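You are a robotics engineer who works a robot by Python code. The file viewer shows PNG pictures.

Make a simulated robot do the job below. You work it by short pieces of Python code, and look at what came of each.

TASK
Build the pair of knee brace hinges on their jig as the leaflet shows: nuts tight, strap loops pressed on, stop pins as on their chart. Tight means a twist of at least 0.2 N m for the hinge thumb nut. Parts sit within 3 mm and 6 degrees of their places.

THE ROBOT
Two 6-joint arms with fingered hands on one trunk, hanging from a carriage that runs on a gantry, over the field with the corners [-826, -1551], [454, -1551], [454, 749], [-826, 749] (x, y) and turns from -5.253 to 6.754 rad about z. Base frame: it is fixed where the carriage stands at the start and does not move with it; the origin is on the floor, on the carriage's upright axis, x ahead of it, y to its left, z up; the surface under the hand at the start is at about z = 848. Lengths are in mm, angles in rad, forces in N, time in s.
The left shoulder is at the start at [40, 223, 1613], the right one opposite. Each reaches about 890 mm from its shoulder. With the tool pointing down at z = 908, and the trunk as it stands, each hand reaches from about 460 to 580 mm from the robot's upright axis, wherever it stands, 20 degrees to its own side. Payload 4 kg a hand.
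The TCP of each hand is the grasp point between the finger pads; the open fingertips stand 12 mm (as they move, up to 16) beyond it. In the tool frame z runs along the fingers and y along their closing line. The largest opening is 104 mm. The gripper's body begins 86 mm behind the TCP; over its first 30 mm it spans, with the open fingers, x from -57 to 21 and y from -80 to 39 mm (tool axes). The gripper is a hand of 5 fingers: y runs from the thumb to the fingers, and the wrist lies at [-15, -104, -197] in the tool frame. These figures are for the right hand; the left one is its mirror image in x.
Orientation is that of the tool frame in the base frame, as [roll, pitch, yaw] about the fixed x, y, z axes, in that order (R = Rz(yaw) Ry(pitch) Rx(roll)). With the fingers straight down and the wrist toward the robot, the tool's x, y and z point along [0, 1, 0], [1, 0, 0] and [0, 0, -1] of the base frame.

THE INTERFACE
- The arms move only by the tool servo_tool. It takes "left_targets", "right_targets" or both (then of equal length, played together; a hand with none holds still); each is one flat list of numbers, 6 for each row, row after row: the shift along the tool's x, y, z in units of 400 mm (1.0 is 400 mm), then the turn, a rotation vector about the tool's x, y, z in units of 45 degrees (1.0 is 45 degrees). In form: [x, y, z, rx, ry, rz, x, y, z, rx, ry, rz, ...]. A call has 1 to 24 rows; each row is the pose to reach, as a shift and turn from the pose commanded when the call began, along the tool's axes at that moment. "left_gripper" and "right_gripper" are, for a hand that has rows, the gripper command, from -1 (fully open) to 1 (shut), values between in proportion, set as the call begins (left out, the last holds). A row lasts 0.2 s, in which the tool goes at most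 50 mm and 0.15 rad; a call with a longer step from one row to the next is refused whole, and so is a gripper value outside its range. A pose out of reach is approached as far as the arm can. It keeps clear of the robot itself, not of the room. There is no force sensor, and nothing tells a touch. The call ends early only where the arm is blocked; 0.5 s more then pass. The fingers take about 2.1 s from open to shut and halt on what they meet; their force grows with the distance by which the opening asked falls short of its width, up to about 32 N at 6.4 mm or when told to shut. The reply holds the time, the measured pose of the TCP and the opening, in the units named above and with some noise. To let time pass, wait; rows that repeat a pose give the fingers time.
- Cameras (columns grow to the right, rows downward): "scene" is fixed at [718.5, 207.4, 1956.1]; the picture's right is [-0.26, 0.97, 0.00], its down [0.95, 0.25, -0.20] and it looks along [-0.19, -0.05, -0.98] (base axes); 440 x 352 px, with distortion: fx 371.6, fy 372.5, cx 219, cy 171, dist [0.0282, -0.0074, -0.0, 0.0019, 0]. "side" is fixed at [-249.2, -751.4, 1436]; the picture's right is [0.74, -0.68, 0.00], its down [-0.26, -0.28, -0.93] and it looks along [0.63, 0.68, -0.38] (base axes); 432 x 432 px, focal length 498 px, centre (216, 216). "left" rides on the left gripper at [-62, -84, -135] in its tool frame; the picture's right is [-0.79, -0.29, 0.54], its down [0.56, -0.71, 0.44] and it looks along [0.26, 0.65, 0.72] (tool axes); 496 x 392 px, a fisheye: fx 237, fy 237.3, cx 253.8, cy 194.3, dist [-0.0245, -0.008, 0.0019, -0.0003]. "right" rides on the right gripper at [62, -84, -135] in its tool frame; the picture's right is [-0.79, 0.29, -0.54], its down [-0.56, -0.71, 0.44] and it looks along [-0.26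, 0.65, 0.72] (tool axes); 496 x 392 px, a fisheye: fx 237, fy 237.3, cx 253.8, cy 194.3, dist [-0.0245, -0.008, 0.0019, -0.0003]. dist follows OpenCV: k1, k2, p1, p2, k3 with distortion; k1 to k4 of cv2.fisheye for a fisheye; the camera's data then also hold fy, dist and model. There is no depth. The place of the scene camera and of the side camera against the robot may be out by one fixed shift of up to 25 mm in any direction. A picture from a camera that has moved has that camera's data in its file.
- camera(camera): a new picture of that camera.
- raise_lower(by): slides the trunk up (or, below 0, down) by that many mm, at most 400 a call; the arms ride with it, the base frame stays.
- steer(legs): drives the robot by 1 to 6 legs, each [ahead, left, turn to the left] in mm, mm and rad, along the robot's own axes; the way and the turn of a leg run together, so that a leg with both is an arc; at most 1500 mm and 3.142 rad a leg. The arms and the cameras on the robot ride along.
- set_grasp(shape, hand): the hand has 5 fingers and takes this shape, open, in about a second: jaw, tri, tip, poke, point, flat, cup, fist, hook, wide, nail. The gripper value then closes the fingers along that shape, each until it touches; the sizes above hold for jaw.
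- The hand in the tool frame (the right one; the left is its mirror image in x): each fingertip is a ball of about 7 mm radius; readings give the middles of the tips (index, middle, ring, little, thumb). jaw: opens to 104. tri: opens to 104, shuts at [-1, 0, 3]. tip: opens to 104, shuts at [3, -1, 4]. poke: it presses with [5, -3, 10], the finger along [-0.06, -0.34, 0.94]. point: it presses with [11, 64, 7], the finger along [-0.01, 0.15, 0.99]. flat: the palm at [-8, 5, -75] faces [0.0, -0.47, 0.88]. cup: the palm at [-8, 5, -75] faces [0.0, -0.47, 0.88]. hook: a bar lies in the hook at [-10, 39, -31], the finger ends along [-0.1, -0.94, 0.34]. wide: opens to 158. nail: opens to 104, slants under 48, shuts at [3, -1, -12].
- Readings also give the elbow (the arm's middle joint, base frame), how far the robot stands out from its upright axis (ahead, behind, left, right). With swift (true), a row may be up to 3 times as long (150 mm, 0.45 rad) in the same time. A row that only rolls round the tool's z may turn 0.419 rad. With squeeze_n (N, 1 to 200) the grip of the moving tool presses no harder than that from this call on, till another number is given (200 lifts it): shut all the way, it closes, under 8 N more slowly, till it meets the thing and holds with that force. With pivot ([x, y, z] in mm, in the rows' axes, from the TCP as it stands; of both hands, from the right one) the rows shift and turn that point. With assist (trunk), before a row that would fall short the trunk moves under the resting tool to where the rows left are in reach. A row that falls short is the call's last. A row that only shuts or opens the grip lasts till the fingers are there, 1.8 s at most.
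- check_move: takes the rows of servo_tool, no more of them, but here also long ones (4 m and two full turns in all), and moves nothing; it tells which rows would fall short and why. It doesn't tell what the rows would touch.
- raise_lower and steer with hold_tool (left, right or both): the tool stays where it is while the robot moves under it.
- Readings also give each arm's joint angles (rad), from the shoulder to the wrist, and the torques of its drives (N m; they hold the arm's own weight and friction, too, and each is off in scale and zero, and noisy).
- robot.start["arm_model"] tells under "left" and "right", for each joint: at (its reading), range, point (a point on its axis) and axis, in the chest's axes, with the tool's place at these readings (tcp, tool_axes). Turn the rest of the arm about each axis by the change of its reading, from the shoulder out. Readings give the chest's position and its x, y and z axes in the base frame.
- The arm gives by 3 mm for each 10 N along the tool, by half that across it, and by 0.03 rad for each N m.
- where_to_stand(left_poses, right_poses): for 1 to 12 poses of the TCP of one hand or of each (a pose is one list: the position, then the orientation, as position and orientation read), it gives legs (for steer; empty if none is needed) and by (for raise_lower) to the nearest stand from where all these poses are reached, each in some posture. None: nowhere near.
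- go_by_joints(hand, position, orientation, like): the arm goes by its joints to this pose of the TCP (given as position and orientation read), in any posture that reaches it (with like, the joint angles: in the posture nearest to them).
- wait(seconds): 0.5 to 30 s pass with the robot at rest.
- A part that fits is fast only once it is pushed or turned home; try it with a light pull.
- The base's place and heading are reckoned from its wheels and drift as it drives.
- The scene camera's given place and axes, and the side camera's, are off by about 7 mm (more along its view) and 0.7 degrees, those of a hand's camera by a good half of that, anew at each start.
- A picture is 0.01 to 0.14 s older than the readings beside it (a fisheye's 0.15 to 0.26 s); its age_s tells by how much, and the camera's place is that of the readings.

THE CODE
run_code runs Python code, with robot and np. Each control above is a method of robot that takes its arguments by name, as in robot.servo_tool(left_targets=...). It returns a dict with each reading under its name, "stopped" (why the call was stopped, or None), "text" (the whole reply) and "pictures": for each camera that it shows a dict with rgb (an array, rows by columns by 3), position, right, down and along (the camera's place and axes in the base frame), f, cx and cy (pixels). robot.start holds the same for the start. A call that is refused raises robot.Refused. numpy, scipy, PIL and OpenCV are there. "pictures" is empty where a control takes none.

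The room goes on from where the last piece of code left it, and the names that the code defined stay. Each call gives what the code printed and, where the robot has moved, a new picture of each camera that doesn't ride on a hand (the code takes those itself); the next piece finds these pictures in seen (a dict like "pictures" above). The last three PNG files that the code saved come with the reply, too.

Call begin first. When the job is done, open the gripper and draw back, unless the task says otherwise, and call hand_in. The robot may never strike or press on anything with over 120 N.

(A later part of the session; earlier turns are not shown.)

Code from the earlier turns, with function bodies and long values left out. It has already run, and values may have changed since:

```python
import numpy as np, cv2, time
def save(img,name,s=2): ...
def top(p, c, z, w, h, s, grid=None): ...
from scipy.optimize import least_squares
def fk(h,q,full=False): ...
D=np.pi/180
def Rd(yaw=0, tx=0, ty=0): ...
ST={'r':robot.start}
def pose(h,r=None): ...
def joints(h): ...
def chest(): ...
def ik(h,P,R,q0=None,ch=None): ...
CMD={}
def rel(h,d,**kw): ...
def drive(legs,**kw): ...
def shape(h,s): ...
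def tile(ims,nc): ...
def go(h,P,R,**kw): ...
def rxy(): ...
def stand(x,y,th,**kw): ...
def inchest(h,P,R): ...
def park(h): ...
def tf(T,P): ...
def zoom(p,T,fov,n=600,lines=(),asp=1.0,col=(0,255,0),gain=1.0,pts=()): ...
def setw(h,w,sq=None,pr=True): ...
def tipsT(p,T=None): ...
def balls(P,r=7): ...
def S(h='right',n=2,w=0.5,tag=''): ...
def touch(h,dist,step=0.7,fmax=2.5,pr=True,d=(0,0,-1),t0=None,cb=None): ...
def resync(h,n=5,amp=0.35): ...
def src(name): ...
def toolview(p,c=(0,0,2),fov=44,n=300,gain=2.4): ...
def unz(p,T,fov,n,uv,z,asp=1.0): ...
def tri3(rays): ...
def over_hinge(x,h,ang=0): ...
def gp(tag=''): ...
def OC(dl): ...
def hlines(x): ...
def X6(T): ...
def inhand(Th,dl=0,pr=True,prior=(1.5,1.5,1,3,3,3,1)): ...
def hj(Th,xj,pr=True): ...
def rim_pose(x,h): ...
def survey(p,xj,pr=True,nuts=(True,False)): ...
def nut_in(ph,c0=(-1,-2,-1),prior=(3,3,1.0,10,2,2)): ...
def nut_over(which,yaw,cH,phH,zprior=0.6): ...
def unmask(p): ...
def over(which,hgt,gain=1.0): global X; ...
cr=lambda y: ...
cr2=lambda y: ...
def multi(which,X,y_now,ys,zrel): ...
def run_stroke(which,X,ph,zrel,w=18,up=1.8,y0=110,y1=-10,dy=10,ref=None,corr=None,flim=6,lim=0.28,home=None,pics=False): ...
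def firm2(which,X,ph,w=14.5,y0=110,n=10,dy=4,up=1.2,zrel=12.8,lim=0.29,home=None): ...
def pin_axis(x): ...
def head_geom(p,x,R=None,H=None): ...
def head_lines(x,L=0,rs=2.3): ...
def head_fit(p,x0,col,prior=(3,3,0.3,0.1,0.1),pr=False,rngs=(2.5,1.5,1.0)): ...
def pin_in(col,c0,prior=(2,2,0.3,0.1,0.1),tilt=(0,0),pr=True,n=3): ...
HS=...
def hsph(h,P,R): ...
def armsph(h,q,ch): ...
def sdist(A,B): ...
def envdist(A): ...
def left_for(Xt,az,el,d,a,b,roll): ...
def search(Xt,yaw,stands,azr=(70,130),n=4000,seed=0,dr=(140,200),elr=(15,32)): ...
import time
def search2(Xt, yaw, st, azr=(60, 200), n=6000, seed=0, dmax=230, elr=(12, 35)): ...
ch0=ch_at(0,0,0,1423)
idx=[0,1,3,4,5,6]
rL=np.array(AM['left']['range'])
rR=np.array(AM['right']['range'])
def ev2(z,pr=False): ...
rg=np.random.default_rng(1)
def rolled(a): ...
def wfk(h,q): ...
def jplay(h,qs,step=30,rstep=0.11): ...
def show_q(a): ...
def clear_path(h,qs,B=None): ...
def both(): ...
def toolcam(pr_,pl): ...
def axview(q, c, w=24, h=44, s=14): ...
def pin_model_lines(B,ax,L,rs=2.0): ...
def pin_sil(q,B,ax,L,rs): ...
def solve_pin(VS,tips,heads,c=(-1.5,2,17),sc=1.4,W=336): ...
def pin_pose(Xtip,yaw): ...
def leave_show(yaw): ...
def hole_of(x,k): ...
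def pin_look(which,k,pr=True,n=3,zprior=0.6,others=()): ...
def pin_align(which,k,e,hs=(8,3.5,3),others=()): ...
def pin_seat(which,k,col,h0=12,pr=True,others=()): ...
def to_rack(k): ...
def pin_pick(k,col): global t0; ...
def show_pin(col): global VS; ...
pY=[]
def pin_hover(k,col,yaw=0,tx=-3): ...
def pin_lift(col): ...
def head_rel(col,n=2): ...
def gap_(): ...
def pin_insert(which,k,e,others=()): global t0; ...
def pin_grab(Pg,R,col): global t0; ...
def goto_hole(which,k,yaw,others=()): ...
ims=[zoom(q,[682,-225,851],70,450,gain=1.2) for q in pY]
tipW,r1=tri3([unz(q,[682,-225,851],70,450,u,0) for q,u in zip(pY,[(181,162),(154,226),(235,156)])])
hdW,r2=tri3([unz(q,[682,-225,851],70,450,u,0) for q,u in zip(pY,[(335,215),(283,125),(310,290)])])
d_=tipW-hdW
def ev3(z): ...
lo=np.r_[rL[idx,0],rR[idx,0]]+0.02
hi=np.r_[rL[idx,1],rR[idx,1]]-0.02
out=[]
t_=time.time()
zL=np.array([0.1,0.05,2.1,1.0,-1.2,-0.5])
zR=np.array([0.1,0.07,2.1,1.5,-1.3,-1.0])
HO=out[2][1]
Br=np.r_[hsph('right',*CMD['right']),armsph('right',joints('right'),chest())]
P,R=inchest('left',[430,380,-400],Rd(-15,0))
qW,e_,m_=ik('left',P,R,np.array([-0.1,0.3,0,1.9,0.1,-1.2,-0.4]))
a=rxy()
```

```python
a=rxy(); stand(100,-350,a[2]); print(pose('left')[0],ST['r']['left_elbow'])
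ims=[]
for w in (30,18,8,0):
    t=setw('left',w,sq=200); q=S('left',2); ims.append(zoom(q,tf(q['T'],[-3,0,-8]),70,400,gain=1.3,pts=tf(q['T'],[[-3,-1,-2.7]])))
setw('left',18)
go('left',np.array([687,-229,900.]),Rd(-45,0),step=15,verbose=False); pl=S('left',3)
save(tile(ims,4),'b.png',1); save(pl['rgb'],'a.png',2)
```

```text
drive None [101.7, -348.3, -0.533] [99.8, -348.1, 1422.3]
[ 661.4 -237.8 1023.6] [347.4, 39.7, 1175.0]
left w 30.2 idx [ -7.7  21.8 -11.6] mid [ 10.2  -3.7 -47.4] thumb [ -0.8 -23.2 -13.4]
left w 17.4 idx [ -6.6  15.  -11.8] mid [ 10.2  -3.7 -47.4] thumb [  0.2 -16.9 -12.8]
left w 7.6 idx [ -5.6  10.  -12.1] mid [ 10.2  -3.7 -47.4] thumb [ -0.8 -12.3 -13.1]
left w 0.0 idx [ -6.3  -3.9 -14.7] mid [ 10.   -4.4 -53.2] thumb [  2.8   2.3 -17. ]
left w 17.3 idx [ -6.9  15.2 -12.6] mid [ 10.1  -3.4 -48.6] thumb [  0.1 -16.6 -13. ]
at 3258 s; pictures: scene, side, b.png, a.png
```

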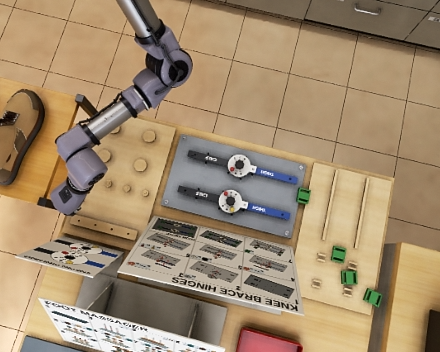

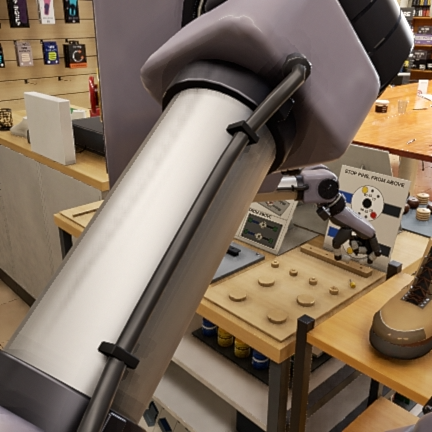

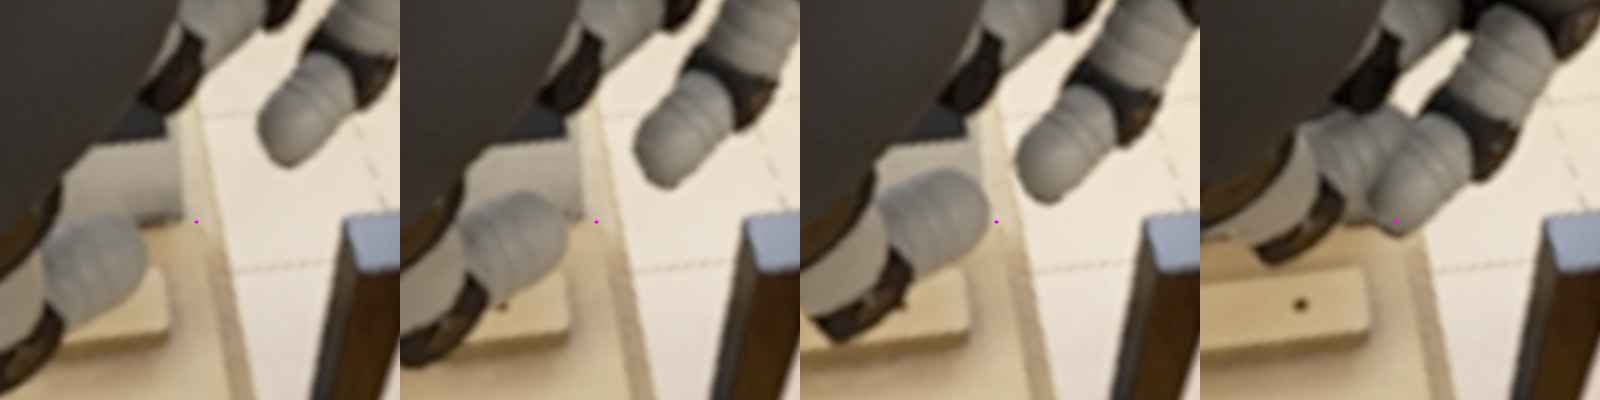

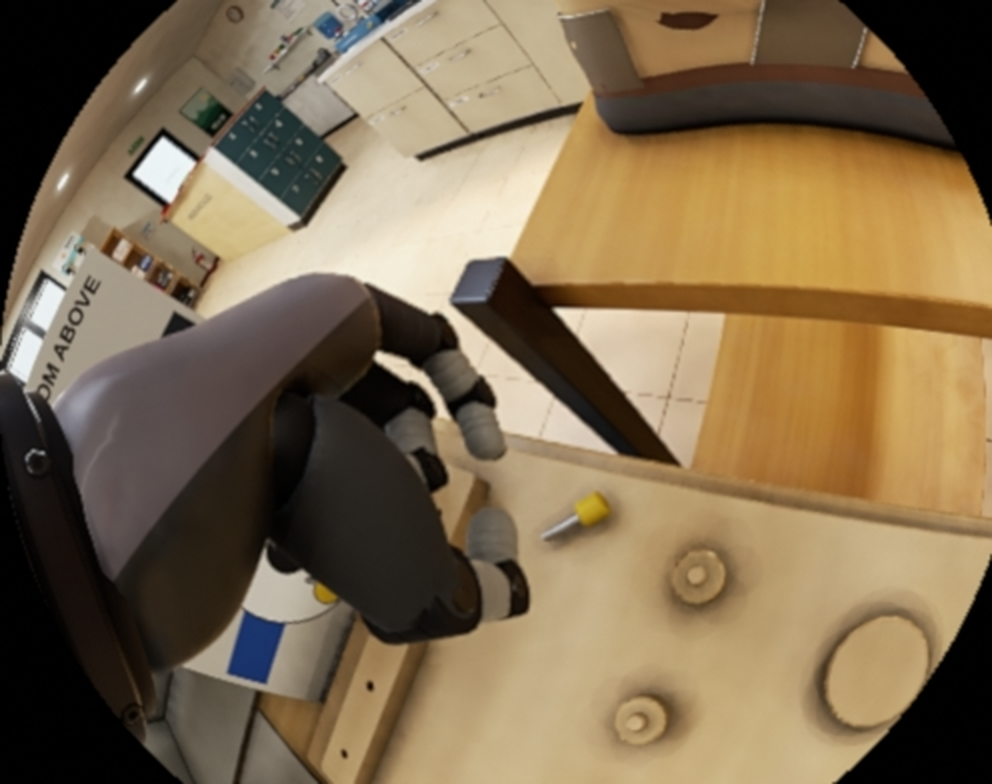

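```python
for n in ['Rd','go','setw','touch','S','SP','ev3','show_pin','leave_show','solve_pin','goto_hole','pin_insert','pin_look','pin_align','pin_seat','pin_pose','hole_of']:
    try:
        print('#####',n); src(n)
    except Exception as e: print(n,'ERR',e)
```

```text
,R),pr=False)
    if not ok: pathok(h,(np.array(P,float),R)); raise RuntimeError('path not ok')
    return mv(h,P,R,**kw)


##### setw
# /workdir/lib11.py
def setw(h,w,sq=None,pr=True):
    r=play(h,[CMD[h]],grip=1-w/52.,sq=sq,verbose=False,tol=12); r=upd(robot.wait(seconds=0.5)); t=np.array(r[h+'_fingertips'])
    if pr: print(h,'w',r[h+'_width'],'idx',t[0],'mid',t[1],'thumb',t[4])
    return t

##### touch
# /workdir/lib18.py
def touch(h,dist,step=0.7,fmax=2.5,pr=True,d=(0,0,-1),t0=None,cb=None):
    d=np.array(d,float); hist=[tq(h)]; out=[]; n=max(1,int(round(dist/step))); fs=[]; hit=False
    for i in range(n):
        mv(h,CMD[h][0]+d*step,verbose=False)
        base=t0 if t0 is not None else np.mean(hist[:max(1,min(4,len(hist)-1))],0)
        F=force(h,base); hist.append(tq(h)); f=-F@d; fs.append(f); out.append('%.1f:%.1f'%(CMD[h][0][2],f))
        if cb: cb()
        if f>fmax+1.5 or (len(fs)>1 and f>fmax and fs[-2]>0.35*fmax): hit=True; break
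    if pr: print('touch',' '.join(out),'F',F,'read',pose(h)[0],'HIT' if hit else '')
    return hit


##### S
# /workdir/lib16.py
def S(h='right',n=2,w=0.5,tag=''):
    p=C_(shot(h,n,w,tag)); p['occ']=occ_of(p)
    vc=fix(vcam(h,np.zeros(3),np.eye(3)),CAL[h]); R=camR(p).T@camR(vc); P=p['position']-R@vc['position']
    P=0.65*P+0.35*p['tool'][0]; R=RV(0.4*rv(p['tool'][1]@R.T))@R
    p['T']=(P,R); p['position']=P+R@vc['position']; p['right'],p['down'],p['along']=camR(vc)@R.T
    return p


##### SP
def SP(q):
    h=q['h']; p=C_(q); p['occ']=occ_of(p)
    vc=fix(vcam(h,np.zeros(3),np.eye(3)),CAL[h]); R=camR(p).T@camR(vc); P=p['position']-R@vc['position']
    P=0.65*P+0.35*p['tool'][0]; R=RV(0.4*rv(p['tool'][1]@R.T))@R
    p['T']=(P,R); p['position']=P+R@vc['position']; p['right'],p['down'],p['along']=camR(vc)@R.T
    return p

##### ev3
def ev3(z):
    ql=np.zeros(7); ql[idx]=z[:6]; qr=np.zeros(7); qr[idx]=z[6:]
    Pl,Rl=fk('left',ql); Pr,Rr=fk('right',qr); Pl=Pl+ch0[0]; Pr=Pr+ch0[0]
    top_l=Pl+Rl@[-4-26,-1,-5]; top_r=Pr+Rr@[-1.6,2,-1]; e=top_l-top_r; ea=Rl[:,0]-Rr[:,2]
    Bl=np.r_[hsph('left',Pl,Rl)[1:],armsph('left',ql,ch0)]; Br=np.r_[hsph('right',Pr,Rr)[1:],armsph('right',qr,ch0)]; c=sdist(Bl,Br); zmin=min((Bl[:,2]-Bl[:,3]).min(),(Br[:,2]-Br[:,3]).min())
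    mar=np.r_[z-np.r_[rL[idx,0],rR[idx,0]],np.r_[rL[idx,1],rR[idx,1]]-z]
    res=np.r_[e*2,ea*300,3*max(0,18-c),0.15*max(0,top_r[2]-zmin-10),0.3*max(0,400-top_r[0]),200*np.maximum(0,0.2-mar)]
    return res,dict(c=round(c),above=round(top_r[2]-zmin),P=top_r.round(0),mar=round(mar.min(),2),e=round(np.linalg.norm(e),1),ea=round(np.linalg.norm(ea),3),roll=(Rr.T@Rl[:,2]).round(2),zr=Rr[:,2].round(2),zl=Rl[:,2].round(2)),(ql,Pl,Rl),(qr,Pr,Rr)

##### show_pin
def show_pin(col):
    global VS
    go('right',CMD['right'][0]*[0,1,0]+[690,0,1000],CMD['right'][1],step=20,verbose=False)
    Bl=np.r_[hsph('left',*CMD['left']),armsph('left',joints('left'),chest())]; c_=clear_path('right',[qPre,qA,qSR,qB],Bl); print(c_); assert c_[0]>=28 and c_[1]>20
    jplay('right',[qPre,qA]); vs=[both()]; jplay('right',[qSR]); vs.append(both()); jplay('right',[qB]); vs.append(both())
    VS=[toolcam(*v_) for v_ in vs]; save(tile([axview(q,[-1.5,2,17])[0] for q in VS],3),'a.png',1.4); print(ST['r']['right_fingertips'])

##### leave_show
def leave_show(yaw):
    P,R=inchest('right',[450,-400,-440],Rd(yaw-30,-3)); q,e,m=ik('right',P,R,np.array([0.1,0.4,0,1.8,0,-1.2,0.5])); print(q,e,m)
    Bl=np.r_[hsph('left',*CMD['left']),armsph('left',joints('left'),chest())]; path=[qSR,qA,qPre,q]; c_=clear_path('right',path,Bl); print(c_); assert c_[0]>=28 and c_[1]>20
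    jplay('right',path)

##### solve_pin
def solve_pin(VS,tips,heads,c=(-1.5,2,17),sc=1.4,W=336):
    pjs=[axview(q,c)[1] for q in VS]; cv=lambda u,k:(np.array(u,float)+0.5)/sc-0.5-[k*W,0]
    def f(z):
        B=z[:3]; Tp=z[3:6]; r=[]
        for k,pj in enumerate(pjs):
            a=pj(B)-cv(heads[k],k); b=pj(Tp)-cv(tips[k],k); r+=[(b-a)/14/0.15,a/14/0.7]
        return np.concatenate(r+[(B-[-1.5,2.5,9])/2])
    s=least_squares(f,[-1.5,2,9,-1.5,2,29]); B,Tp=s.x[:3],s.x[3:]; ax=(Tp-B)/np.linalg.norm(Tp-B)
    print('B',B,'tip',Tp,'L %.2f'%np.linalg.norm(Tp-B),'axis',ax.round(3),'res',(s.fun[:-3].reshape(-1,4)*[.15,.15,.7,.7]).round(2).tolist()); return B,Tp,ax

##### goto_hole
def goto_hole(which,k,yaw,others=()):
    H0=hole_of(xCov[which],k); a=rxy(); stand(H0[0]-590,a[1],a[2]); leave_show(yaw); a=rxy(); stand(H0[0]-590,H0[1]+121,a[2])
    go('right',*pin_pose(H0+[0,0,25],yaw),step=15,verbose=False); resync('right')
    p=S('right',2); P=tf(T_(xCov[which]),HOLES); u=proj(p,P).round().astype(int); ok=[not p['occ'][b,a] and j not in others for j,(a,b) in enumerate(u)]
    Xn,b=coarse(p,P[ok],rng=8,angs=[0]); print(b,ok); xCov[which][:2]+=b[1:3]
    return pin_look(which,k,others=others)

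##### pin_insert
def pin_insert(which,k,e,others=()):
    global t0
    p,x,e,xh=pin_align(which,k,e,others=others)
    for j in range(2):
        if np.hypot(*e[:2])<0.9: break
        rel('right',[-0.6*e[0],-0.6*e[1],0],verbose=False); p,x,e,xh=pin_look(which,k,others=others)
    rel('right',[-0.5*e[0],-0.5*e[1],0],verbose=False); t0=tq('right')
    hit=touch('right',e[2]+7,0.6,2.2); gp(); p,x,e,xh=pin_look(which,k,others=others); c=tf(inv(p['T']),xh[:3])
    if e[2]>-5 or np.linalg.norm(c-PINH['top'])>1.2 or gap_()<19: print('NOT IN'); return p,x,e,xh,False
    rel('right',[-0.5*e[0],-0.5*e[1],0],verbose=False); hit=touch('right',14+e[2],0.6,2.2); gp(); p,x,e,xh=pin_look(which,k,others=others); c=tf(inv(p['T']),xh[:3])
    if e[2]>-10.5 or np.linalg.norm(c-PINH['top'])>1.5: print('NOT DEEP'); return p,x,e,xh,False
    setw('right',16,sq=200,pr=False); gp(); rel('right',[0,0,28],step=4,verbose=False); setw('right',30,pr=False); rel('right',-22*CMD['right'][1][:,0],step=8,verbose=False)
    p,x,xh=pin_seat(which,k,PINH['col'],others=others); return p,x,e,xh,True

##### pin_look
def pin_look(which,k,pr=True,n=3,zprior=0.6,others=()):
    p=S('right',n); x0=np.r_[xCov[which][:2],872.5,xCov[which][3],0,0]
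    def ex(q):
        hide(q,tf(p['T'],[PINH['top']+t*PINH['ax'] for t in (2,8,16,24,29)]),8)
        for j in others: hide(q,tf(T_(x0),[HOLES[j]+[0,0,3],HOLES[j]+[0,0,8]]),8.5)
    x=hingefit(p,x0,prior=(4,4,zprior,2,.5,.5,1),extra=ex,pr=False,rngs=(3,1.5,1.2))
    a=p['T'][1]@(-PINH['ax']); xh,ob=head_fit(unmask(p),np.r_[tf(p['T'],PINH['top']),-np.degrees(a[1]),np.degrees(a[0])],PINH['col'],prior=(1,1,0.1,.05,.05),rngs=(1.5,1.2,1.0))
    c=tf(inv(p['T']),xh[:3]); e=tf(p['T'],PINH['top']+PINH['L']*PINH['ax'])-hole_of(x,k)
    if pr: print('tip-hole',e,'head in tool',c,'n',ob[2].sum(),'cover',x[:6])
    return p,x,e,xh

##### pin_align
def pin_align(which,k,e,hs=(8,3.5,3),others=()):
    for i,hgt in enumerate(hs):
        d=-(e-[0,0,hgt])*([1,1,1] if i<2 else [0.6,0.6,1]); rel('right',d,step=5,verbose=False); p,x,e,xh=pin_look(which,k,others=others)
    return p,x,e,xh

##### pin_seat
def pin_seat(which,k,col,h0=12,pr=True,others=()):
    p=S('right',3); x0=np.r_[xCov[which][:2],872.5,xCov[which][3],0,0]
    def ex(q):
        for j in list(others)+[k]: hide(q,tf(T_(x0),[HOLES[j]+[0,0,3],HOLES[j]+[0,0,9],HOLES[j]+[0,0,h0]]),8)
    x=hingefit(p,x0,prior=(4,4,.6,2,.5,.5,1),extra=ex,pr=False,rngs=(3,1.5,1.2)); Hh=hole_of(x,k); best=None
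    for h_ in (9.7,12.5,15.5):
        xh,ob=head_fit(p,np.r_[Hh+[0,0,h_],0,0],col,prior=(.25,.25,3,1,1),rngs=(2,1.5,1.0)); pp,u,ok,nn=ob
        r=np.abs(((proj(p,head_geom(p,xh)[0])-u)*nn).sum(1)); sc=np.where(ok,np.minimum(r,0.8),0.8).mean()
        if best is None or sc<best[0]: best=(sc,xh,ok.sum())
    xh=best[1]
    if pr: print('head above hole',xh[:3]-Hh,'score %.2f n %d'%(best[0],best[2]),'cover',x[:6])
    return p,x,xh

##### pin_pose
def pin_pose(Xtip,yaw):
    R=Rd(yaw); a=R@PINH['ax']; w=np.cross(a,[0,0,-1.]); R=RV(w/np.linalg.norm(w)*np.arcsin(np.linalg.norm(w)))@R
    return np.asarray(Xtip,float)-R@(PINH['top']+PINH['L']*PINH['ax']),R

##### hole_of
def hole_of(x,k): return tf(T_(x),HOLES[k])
at 3258 s; pictures: none, as the robot has not moved
```

```python
for n in ['Rd','go','mv','rel','play','jplay','clear_path','stand','drive','shape','resync','gp','balls','tipsT','zoom','toolview','top','onz','unz','tri3','both','toolcam','axview']:
    try:
        print('#####',n); src(n)
    except Exception as e: print(n,'ERR',e)
save(pl['rgb'],'a.png',2)
```

```text
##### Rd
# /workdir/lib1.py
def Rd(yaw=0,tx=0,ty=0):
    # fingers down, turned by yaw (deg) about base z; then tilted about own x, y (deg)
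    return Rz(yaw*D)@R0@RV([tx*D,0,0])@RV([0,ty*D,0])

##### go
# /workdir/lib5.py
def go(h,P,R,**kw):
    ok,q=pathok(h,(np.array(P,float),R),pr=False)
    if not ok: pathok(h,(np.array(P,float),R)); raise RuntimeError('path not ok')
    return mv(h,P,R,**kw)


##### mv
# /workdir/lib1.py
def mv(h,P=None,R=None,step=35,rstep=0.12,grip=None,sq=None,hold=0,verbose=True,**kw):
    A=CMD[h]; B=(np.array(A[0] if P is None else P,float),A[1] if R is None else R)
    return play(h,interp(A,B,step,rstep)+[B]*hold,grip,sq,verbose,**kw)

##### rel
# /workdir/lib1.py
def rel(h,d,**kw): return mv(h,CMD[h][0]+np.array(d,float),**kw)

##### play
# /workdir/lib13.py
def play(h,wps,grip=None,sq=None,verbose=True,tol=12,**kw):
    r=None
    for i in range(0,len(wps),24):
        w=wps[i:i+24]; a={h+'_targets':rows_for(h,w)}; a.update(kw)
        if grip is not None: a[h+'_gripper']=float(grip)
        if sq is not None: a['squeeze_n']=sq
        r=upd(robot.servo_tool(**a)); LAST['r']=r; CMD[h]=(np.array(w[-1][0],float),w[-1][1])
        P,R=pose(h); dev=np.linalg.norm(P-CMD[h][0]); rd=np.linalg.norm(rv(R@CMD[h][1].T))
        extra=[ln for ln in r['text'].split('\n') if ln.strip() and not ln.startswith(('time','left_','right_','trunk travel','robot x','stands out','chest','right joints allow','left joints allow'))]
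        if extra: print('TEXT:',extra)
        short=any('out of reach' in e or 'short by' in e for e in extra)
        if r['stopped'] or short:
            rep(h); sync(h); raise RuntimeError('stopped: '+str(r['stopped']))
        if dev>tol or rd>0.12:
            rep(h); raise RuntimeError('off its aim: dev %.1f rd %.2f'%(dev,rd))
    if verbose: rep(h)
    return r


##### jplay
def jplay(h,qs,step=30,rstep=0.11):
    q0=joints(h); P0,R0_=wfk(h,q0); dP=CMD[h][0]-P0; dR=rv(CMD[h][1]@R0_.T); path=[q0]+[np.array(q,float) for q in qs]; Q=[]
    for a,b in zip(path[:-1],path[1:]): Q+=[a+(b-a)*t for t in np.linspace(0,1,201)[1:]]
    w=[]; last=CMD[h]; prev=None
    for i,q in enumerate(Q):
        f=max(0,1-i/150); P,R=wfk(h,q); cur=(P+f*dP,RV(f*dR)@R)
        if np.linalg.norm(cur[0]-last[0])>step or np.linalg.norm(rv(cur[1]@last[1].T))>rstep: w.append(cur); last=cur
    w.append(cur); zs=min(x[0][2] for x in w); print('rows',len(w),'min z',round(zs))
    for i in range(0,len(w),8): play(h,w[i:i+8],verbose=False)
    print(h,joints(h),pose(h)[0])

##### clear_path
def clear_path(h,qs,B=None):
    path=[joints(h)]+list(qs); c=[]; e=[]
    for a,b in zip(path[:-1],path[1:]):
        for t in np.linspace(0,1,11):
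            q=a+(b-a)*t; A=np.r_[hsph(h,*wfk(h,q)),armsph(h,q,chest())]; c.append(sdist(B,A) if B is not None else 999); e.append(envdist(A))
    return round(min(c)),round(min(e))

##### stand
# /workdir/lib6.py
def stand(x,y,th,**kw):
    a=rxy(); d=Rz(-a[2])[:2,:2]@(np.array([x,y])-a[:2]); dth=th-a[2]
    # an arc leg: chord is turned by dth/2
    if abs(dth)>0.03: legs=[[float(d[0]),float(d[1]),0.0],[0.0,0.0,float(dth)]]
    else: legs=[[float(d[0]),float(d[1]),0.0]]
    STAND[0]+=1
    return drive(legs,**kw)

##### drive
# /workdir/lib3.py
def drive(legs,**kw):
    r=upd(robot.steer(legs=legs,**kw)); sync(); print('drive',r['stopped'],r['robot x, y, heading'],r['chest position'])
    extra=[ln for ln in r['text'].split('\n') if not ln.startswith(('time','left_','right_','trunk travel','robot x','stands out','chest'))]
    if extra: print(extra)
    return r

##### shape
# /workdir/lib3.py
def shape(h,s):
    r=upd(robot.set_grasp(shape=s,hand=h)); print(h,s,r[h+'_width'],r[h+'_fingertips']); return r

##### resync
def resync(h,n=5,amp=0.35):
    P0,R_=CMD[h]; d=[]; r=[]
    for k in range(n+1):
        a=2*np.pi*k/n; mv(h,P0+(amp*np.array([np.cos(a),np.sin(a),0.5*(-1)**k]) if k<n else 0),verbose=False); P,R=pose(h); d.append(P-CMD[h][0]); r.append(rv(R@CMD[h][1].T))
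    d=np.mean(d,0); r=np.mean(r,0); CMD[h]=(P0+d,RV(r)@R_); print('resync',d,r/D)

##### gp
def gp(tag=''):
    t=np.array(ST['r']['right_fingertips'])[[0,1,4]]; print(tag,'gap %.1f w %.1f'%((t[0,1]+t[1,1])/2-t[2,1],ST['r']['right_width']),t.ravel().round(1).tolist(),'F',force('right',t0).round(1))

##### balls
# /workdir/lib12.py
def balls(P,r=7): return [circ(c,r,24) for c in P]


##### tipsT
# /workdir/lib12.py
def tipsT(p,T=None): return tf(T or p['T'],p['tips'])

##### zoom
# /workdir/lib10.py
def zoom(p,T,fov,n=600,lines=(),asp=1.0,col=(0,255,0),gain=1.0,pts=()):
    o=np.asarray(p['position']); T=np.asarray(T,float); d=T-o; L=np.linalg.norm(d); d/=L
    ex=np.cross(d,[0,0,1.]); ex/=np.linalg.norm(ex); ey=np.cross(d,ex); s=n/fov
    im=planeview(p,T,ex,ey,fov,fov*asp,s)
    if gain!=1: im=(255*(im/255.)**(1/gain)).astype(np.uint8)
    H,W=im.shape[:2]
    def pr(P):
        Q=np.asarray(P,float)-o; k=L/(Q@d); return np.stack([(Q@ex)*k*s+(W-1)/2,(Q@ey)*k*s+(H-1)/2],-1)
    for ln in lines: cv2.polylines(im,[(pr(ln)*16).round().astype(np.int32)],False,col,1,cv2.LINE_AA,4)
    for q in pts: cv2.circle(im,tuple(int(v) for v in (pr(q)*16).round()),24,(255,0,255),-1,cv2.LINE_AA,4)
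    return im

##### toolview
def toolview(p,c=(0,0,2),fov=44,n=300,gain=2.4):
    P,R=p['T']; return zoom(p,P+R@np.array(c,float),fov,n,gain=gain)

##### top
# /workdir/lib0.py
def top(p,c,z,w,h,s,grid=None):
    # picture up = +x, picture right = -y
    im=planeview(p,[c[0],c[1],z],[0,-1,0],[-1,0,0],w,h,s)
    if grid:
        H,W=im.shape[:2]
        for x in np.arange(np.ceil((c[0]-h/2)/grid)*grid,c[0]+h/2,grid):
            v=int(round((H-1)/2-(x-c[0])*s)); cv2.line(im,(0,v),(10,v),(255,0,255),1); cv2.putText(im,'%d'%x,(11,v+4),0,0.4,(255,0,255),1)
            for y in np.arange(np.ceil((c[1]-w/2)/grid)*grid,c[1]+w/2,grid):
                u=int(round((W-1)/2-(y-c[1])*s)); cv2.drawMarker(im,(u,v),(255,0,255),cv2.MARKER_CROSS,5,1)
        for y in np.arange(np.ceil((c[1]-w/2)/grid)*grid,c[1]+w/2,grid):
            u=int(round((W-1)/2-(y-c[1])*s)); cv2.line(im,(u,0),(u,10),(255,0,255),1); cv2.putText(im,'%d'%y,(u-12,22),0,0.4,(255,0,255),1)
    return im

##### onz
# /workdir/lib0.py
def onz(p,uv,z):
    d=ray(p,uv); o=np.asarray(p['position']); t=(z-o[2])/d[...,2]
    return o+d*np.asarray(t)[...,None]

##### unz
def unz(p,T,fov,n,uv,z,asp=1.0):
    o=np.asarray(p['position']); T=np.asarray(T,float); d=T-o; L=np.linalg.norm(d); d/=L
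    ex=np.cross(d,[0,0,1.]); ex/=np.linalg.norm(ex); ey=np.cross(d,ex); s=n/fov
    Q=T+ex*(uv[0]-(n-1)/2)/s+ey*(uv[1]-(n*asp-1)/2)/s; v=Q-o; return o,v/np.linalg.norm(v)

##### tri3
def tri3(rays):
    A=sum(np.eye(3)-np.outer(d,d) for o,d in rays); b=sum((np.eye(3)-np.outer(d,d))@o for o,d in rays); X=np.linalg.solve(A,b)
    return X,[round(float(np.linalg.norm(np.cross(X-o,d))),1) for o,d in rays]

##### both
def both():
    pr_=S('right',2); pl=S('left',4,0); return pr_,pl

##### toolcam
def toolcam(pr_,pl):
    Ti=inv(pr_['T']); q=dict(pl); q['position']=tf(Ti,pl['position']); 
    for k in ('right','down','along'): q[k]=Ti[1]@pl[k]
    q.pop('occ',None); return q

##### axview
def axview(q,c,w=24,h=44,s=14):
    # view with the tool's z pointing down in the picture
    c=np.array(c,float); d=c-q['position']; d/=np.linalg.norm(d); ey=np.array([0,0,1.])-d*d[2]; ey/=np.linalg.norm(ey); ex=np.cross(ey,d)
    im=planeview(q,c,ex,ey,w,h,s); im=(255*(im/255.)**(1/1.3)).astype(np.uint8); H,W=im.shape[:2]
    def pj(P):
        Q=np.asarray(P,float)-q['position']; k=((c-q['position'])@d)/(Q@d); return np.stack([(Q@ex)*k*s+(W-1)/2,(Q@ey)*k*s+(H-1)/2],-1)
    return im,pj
at 3258 s; pictures: a.png
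```

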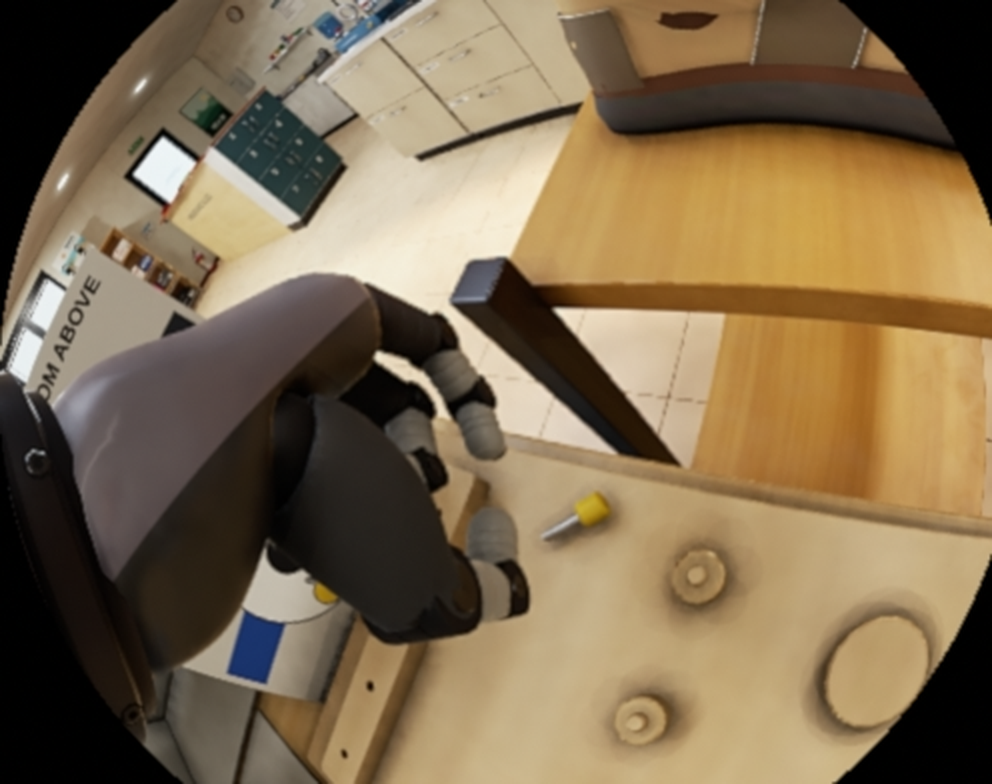

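```python
print(pose('left'),CMD['left'][0]); print(np.array(ST['r']['left_fingertips']))
print(HO if len(str(HO))<1500 else 'big')
Tm=np.array([684,-232,852.])
def pinlines(Hc,Tp):
    ax=(Tp-Hc)/np.linalg.norm(Tp-Hc); e1=np.cross(ax,[0,0,1.]); e1/=np.linalg.norm(e1); e2=np.cross(ax,e1); a=np.linspace(0,2*np.pi,25)[:,None]
    c=lambda C,r: C+r*(np.cos(a)*e1+np.sin(a)*e2)
    return [c(Hc-5*ax,5.5),c(Hc+5*ax,5.5),c(Hc+5*ax,2.4),c(Tp,2.0)]
Hc=np.array([674.9,-241,852.7]); Tp=np.array([692.9,-222.8,852.7])
save(tile([zoom(pl,Tm,60,500,gain=1.2),zoom(pl,Tm,60,500,lines=pinlines(Hc,Tp),gain=1.2)],2),'a.png',1)
```

```text
(array([ 687.5, -231.5,  899. ]), array([[ 0.71,  0.71,  0.  ],
       [ 0.71, -0.71,  0.  ],
       [ 0.  , -0.  , -1.  ]])) [ 687. -229.  900.]
[[ -6.9  15.2 -12.6]
 [ 10.1  -3.4 -48.6]
 [ 26.3  -7.3 -55.1]
 [ 42.3 -10.2 -62.1]
 [  0.1 -16.6 -13. ]]
(array([ 3.53, 13.13, -2.61,  0.6 , -1.31, -1.19,  8.08,  7.36,  0.87,  0.  , 11.06,  0.  ,  0.  ,  0.  ,  0.  ,  0.  , 10.95,  0.  ,  0.  ,  0.  ,  0.  ,
        0.  ,  0.  ,  0.  ,  0.  ,  0.  ,  0.  ,  0.  ,  0.  ,  0.  ,  0.  ,  0.  ,  0.  ]), {'c': 15, 'above': 59, 'P': array([397.,  -3., 815.]), 'mar': np.float64(0.14), 'e': np.float64(6.9), 'ea': np.float64(0.006), 'roll': array([-0.83, -0.56, -0.01]), 'zr': array([ 0.53,  0.69, -0.49]), 'zl': array([ 0.46, -0.72, -0.51])}, (array([ 0.03, -0.01,  0.  ,  0.82,  2.29, -0.94, -2.03]), array([417.73,  20.95, 797.24]), array([[ 0.53,  0.71,  0.46],
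       [ 0.69, -0.04, -0.72],
       [-0.49,  0.7 , -0.51]])), (array([ 0.05, -0.  ,  0.  ,  0.82,  2.14, -1.17, -2.41]), array([395.71,  -1.72, 813.06]), array([[-0.79,  0.33,  0.53],
       [ 0.62,  0.37,  0.69],
       [ 0.03,  0.87, -0.49]])))
at 3258 s; pictures: a.png
```

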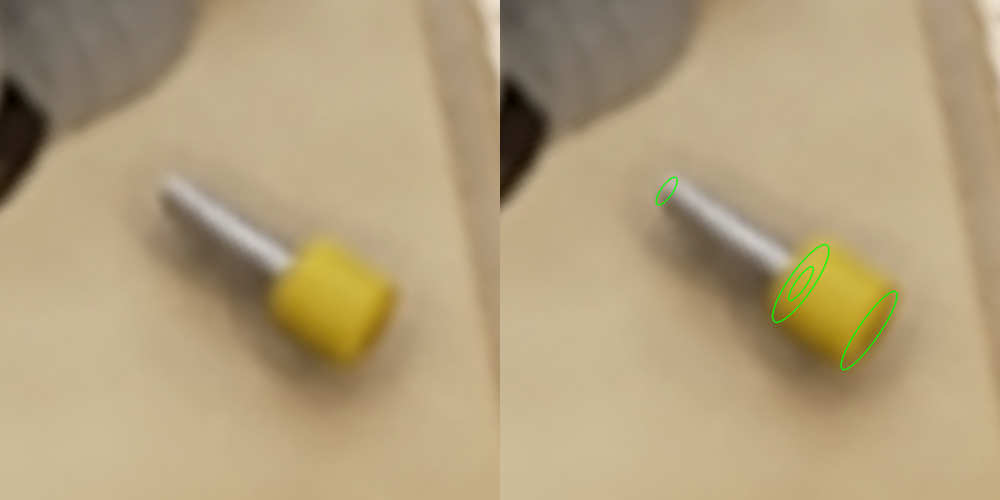

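```python
axp=(Tp-Hc)/np.linalg.norm(Tp-Hc); G=Hc+axp*(5+15.5); print(G)
Rl=Rd(-27); Pg=G-Rl@[-3.3,-0.7,0]; Pg[2]=849.7; print(Pg)
go('left',Pg+[0,0,24],Rl,step=10,verbose=False); resync('left')
pl2=S('left',3)
save(tile([zoom(pl2,Tm,70,500,gain=1.2),zoom(pl2,Tm,70,500,lines=pinlines(Hc,Tp)+balls(tipsT(pl2)[[0,4]]),gain=1.2)],2),'a.png',1); print(pl2['T'][0])
```

```text
[ 689.32 -226.42  852.7 ]
[ 691.44 -223.8   849.7 ]
resync [ 0.15 -1.05  0.02] [ 0.04 -0.06  0.12]
[ 691.04 -225.54  873.24]
at 3262 s; pictures: scene, side, a.png
```

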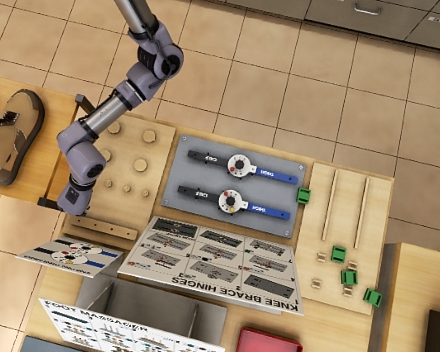

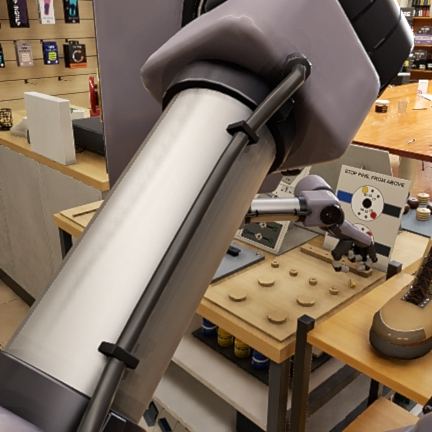

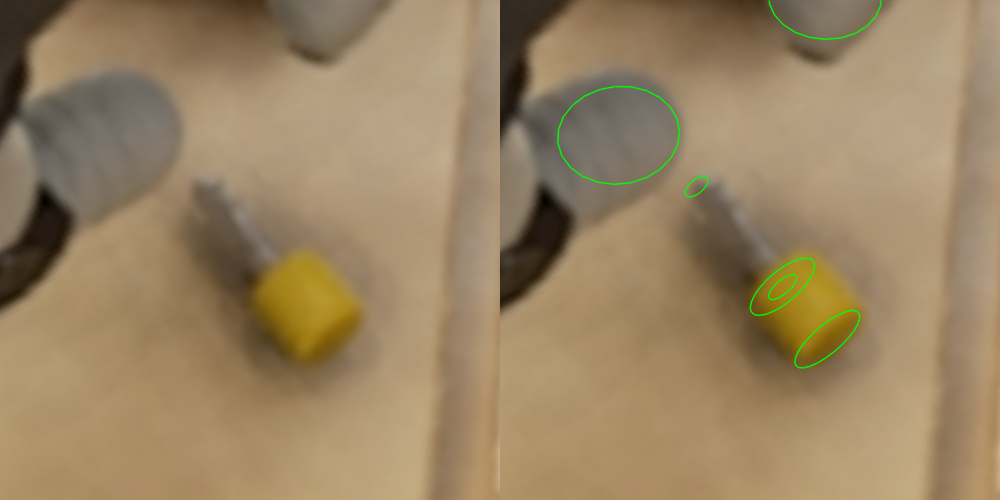

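```python
def onzz(r,z): o,d=r; return o+d*(z-o[2])/d[2]
for nm,a,b in (('tip',(169,188),(204,186)),('head',(335,303),(307,306))):
    r1=unz(pl,Tm,60,500,a,0); r2=unz(pl2,Tm,70,500,b,0); print(nm,tri3([r1,r2]),onzz(r1,852.5),onzz(r2,852.5))
Hc=onzz(unz(pl2,Tm,70,500,(307,306),0),852.5); Tp=onzz(unz(pl2,Tm,70,500,(204,186),0),852.5); axp=(Tp-Hc)/np.linalg.norm(Tp-Hc); print(np.linalg.norm(Tp-Hc),np.degrees(np.arctan2(axp[1],axp[0])))
G=Hc+axp*(5+15.5); Pg=G-Rl@[-3.3,-0.7,0]; Pg[2]=849.7; d=Pg-pl2['T'][0]; print(Pg,d)
rel('left',[d[0],d[1],-14],step=6,verbose=False)
pl3=S('left',3)
save(tile([zoom(pl3,Tm,70,500,gain=1.2),zoom(pl3,Tm,70,500,lines=pinlines(Hc,Tp)+balls(tipsT(pl3)[[0,4]]),gain=1.2)],2),'a.png',1); print(pl3['T'][0])
```

```text
tip (array([ 695.86, -223.24,  848.48]), [0.1, 0.1]) [ 693.36 -223.17  852.5 ] [ 693.23 -223.86  852.5 ]
head (array([ 675.37, -241.16,  853.22]), [0.3, 0.3]) [ 675.45 -241.15  852.5 ] [ 676.06 -241.21  852.5 ]
24.40536790532684 45.2810517236744
[ 692.61 -224.02  849.7 ] [  1.57   1.52 -23.54]
[ 693.05 -223.93  858.47]
at 3263 s; pictures: scene, side, a.png
```

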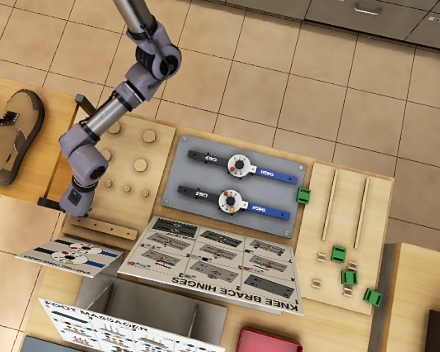

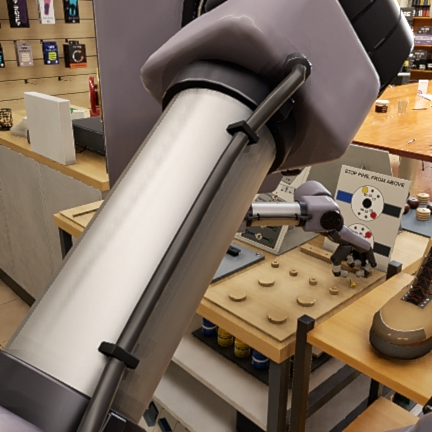

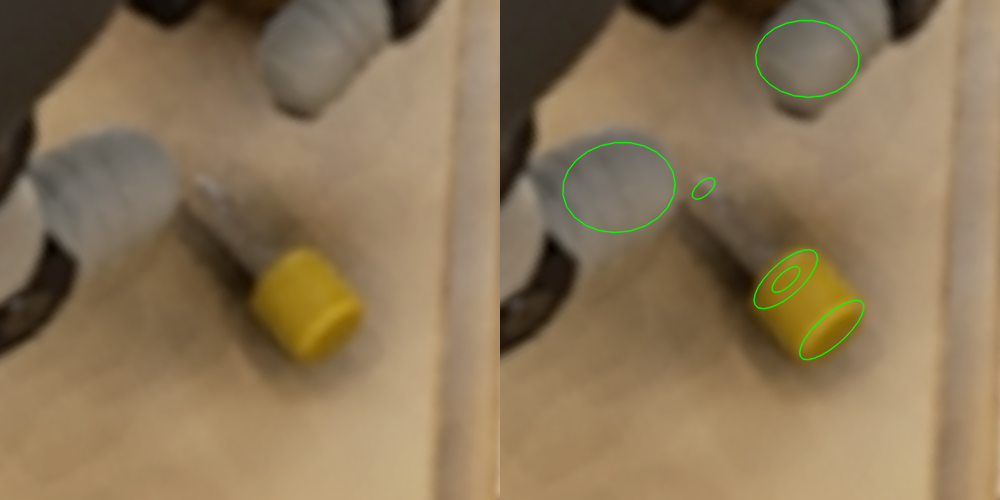

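```python
hit=touch('left',11,0.7,2.0)
pl4=S('left',3); print(pl4['T'][0]); print(np.array(ST['r']['left_fingertips'])[[0,4]])
save(tile([zoom(pl4,Tm,70,500,gain=1.2),zoom(pl4,Tm,70,500,lines=pinlines(Hc,Tp)+balls(tipsT(pl4)[[0,4]]),gain=1.2)],2),'a.png',1)
```

```text
touch 859.0:1.1 858.3:-0.6 857.6:0.3 856.9:0.9 856.2:-0.5 855.5:0.8 854.8:0.7 854.1:1.0 853.4:0.5 852.7:-0.0 852.0:0.6 851.3:0.6 850.6:1.1 849.9:1.0 849.2:-1.0 848.5:-0.8 F [ 0.46 -0.   -0.77] read [ 693.6 -221.5  847.5] 
[ 693.69 -222.24  846.74]
[[ -6.9  15.2 -12.6]
 [  0.1 -16.6 -13. ]]
at 3271 s; pictures: scene, side, a.png
```

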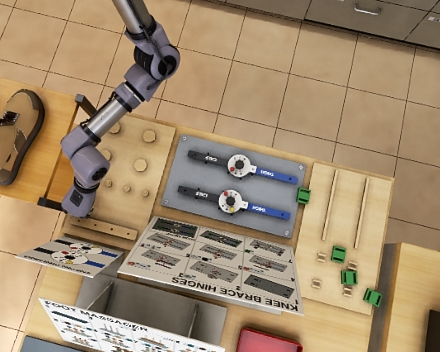

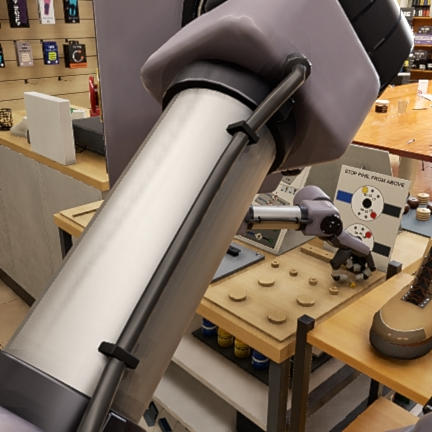

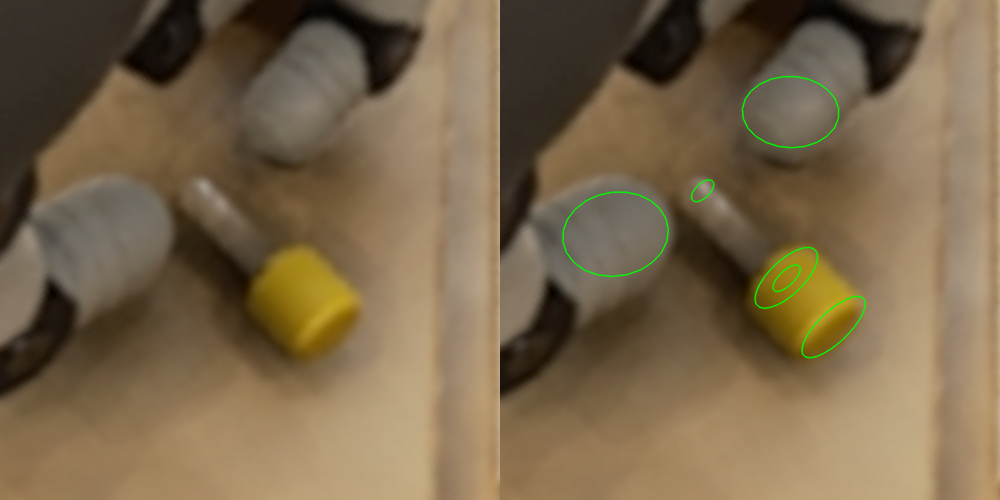

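```python
rel('left',[-1.0,-1.6,0],verbose=False)
hit=touch('left',6,0.6,2.0)
pl4=S('left',3); print(pl4['T'][0]); print(np.array(ST['r']['left_fingertips'])[[0,4]])
save(tile([zoom(pl4,Tm,70,500,gain=1.2),zoom(pl4,Tm,70,500,lines=pinlines(Hc,Tp)+balls(tipsT(pl4)[[0,4]]),gain=1.2)],2),'a.png',1)
```

```text
touch 847.9:-0.3 847.3:-0.6 846.7:1.2 846.1:0.0 845.5:1.0 844.9:-0.6 844.3:1.1 843.7:2.1 F [-0.56  0.54  2.09] read [ 692.6 -225.1  842.6] HIT
[ 692.48 -225.28  843.25]
[[ -6.9  15.2 -12.6]
 [  0.1 -16.6 -13. ]]
at 3275 s; pictures: scene, side, a.png
```

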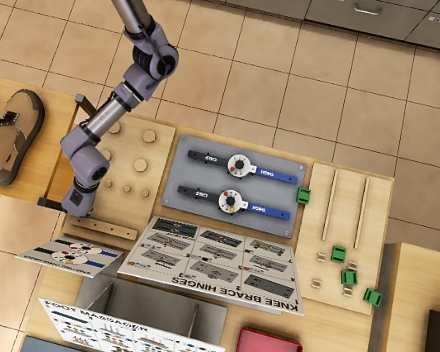

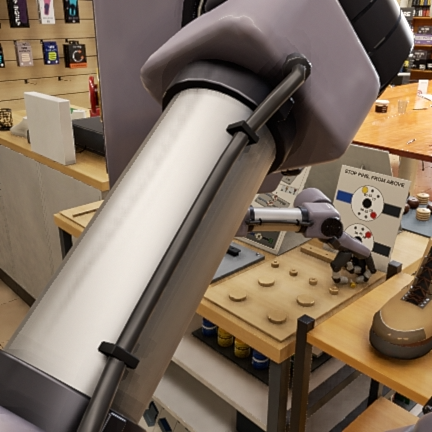

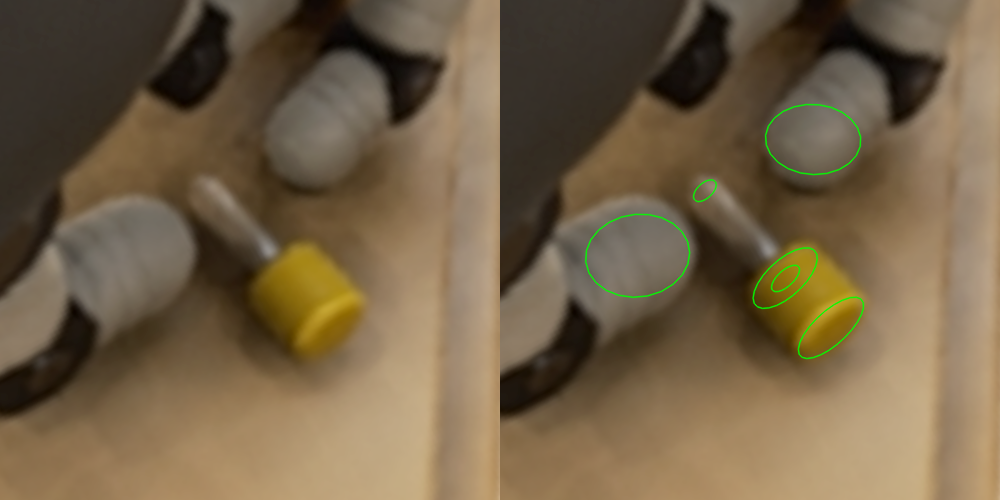

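```python
rel('left',[0.2,1.0,0.3],verbose=False)
ims=[]
for w in (9,3):
    setw('left',w,sq=5); p=S('left',2); ims.append(zoom(p,Tm,70,500,gain=1.3))
save(tile(ims,2),'a.png',1); print(p['T'][0])
```

```text
left w 9.8 idx [ -6.7  10.4 -11.5] mid [  9.7  -3.9 -46.7] thumb [  0.4 -12.9 -13.2]
left w 2.2 idx [ -7.2   7.1 -13.3] mid [ 10.4  -3.5 -56.6] thumb [ -0.1  -8.4 -12.3]
[ 692.36 -224.67  843.11]
at 3280 s; pictures: scene, side, a.png
```

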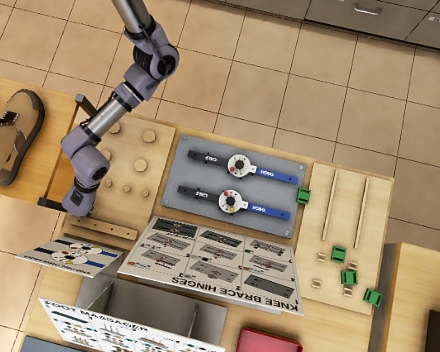

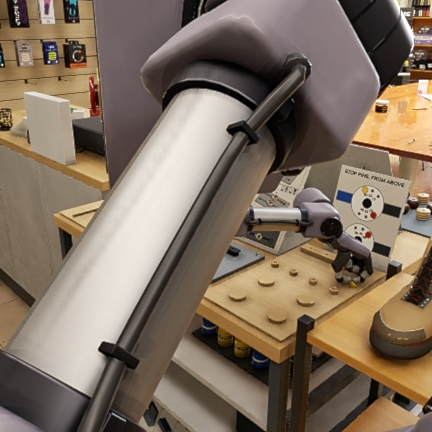

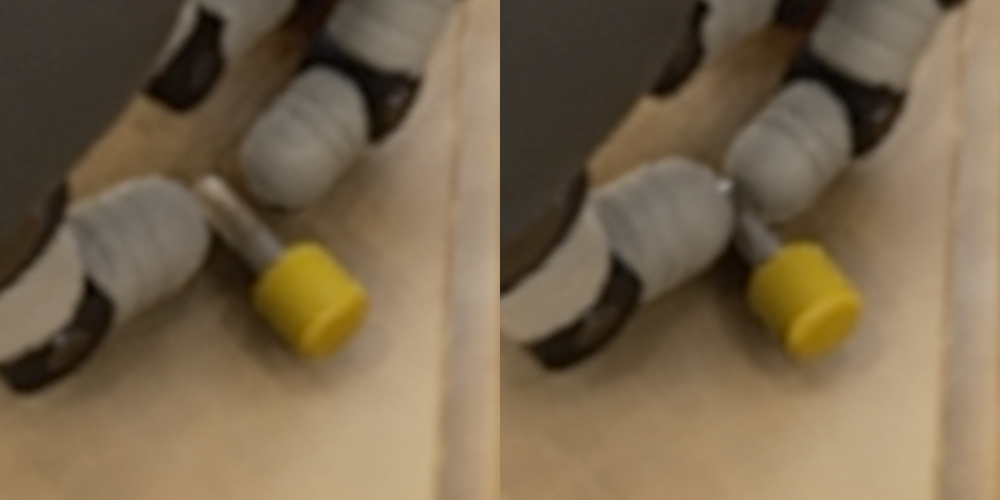

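```python
ims=[]
setw('left',0,sq=5); p=S('left',2); ims.append(toolview(p,(-10,-3,-7),60,450,1.3))
rel('left',[0,0,8],step=4,verbose=False); p=S('left',2); ims.append(toolview(p,(-10,-3,-7),60,450,1.3)); print(ST['r']['left_width'],np.array(ST['r']['left_fingertips'])[[0,4]])
save(tile(ims,2),'a.png',1); print(p['T'][0])
```

```text
left w 1.5 idx [ -5.9   5.5 -11.6] mid [  9.5  -3.2 -57.2] thumb [ -1.3  -7.6 -14.2]
1.4 [[ -5.9   5.5 -11.6]
 [ -1.3  -7.6 -14.2]]
[ 692.19 -224.99  850.97]
at 3283 s; pictures: scene, side, a.png
```

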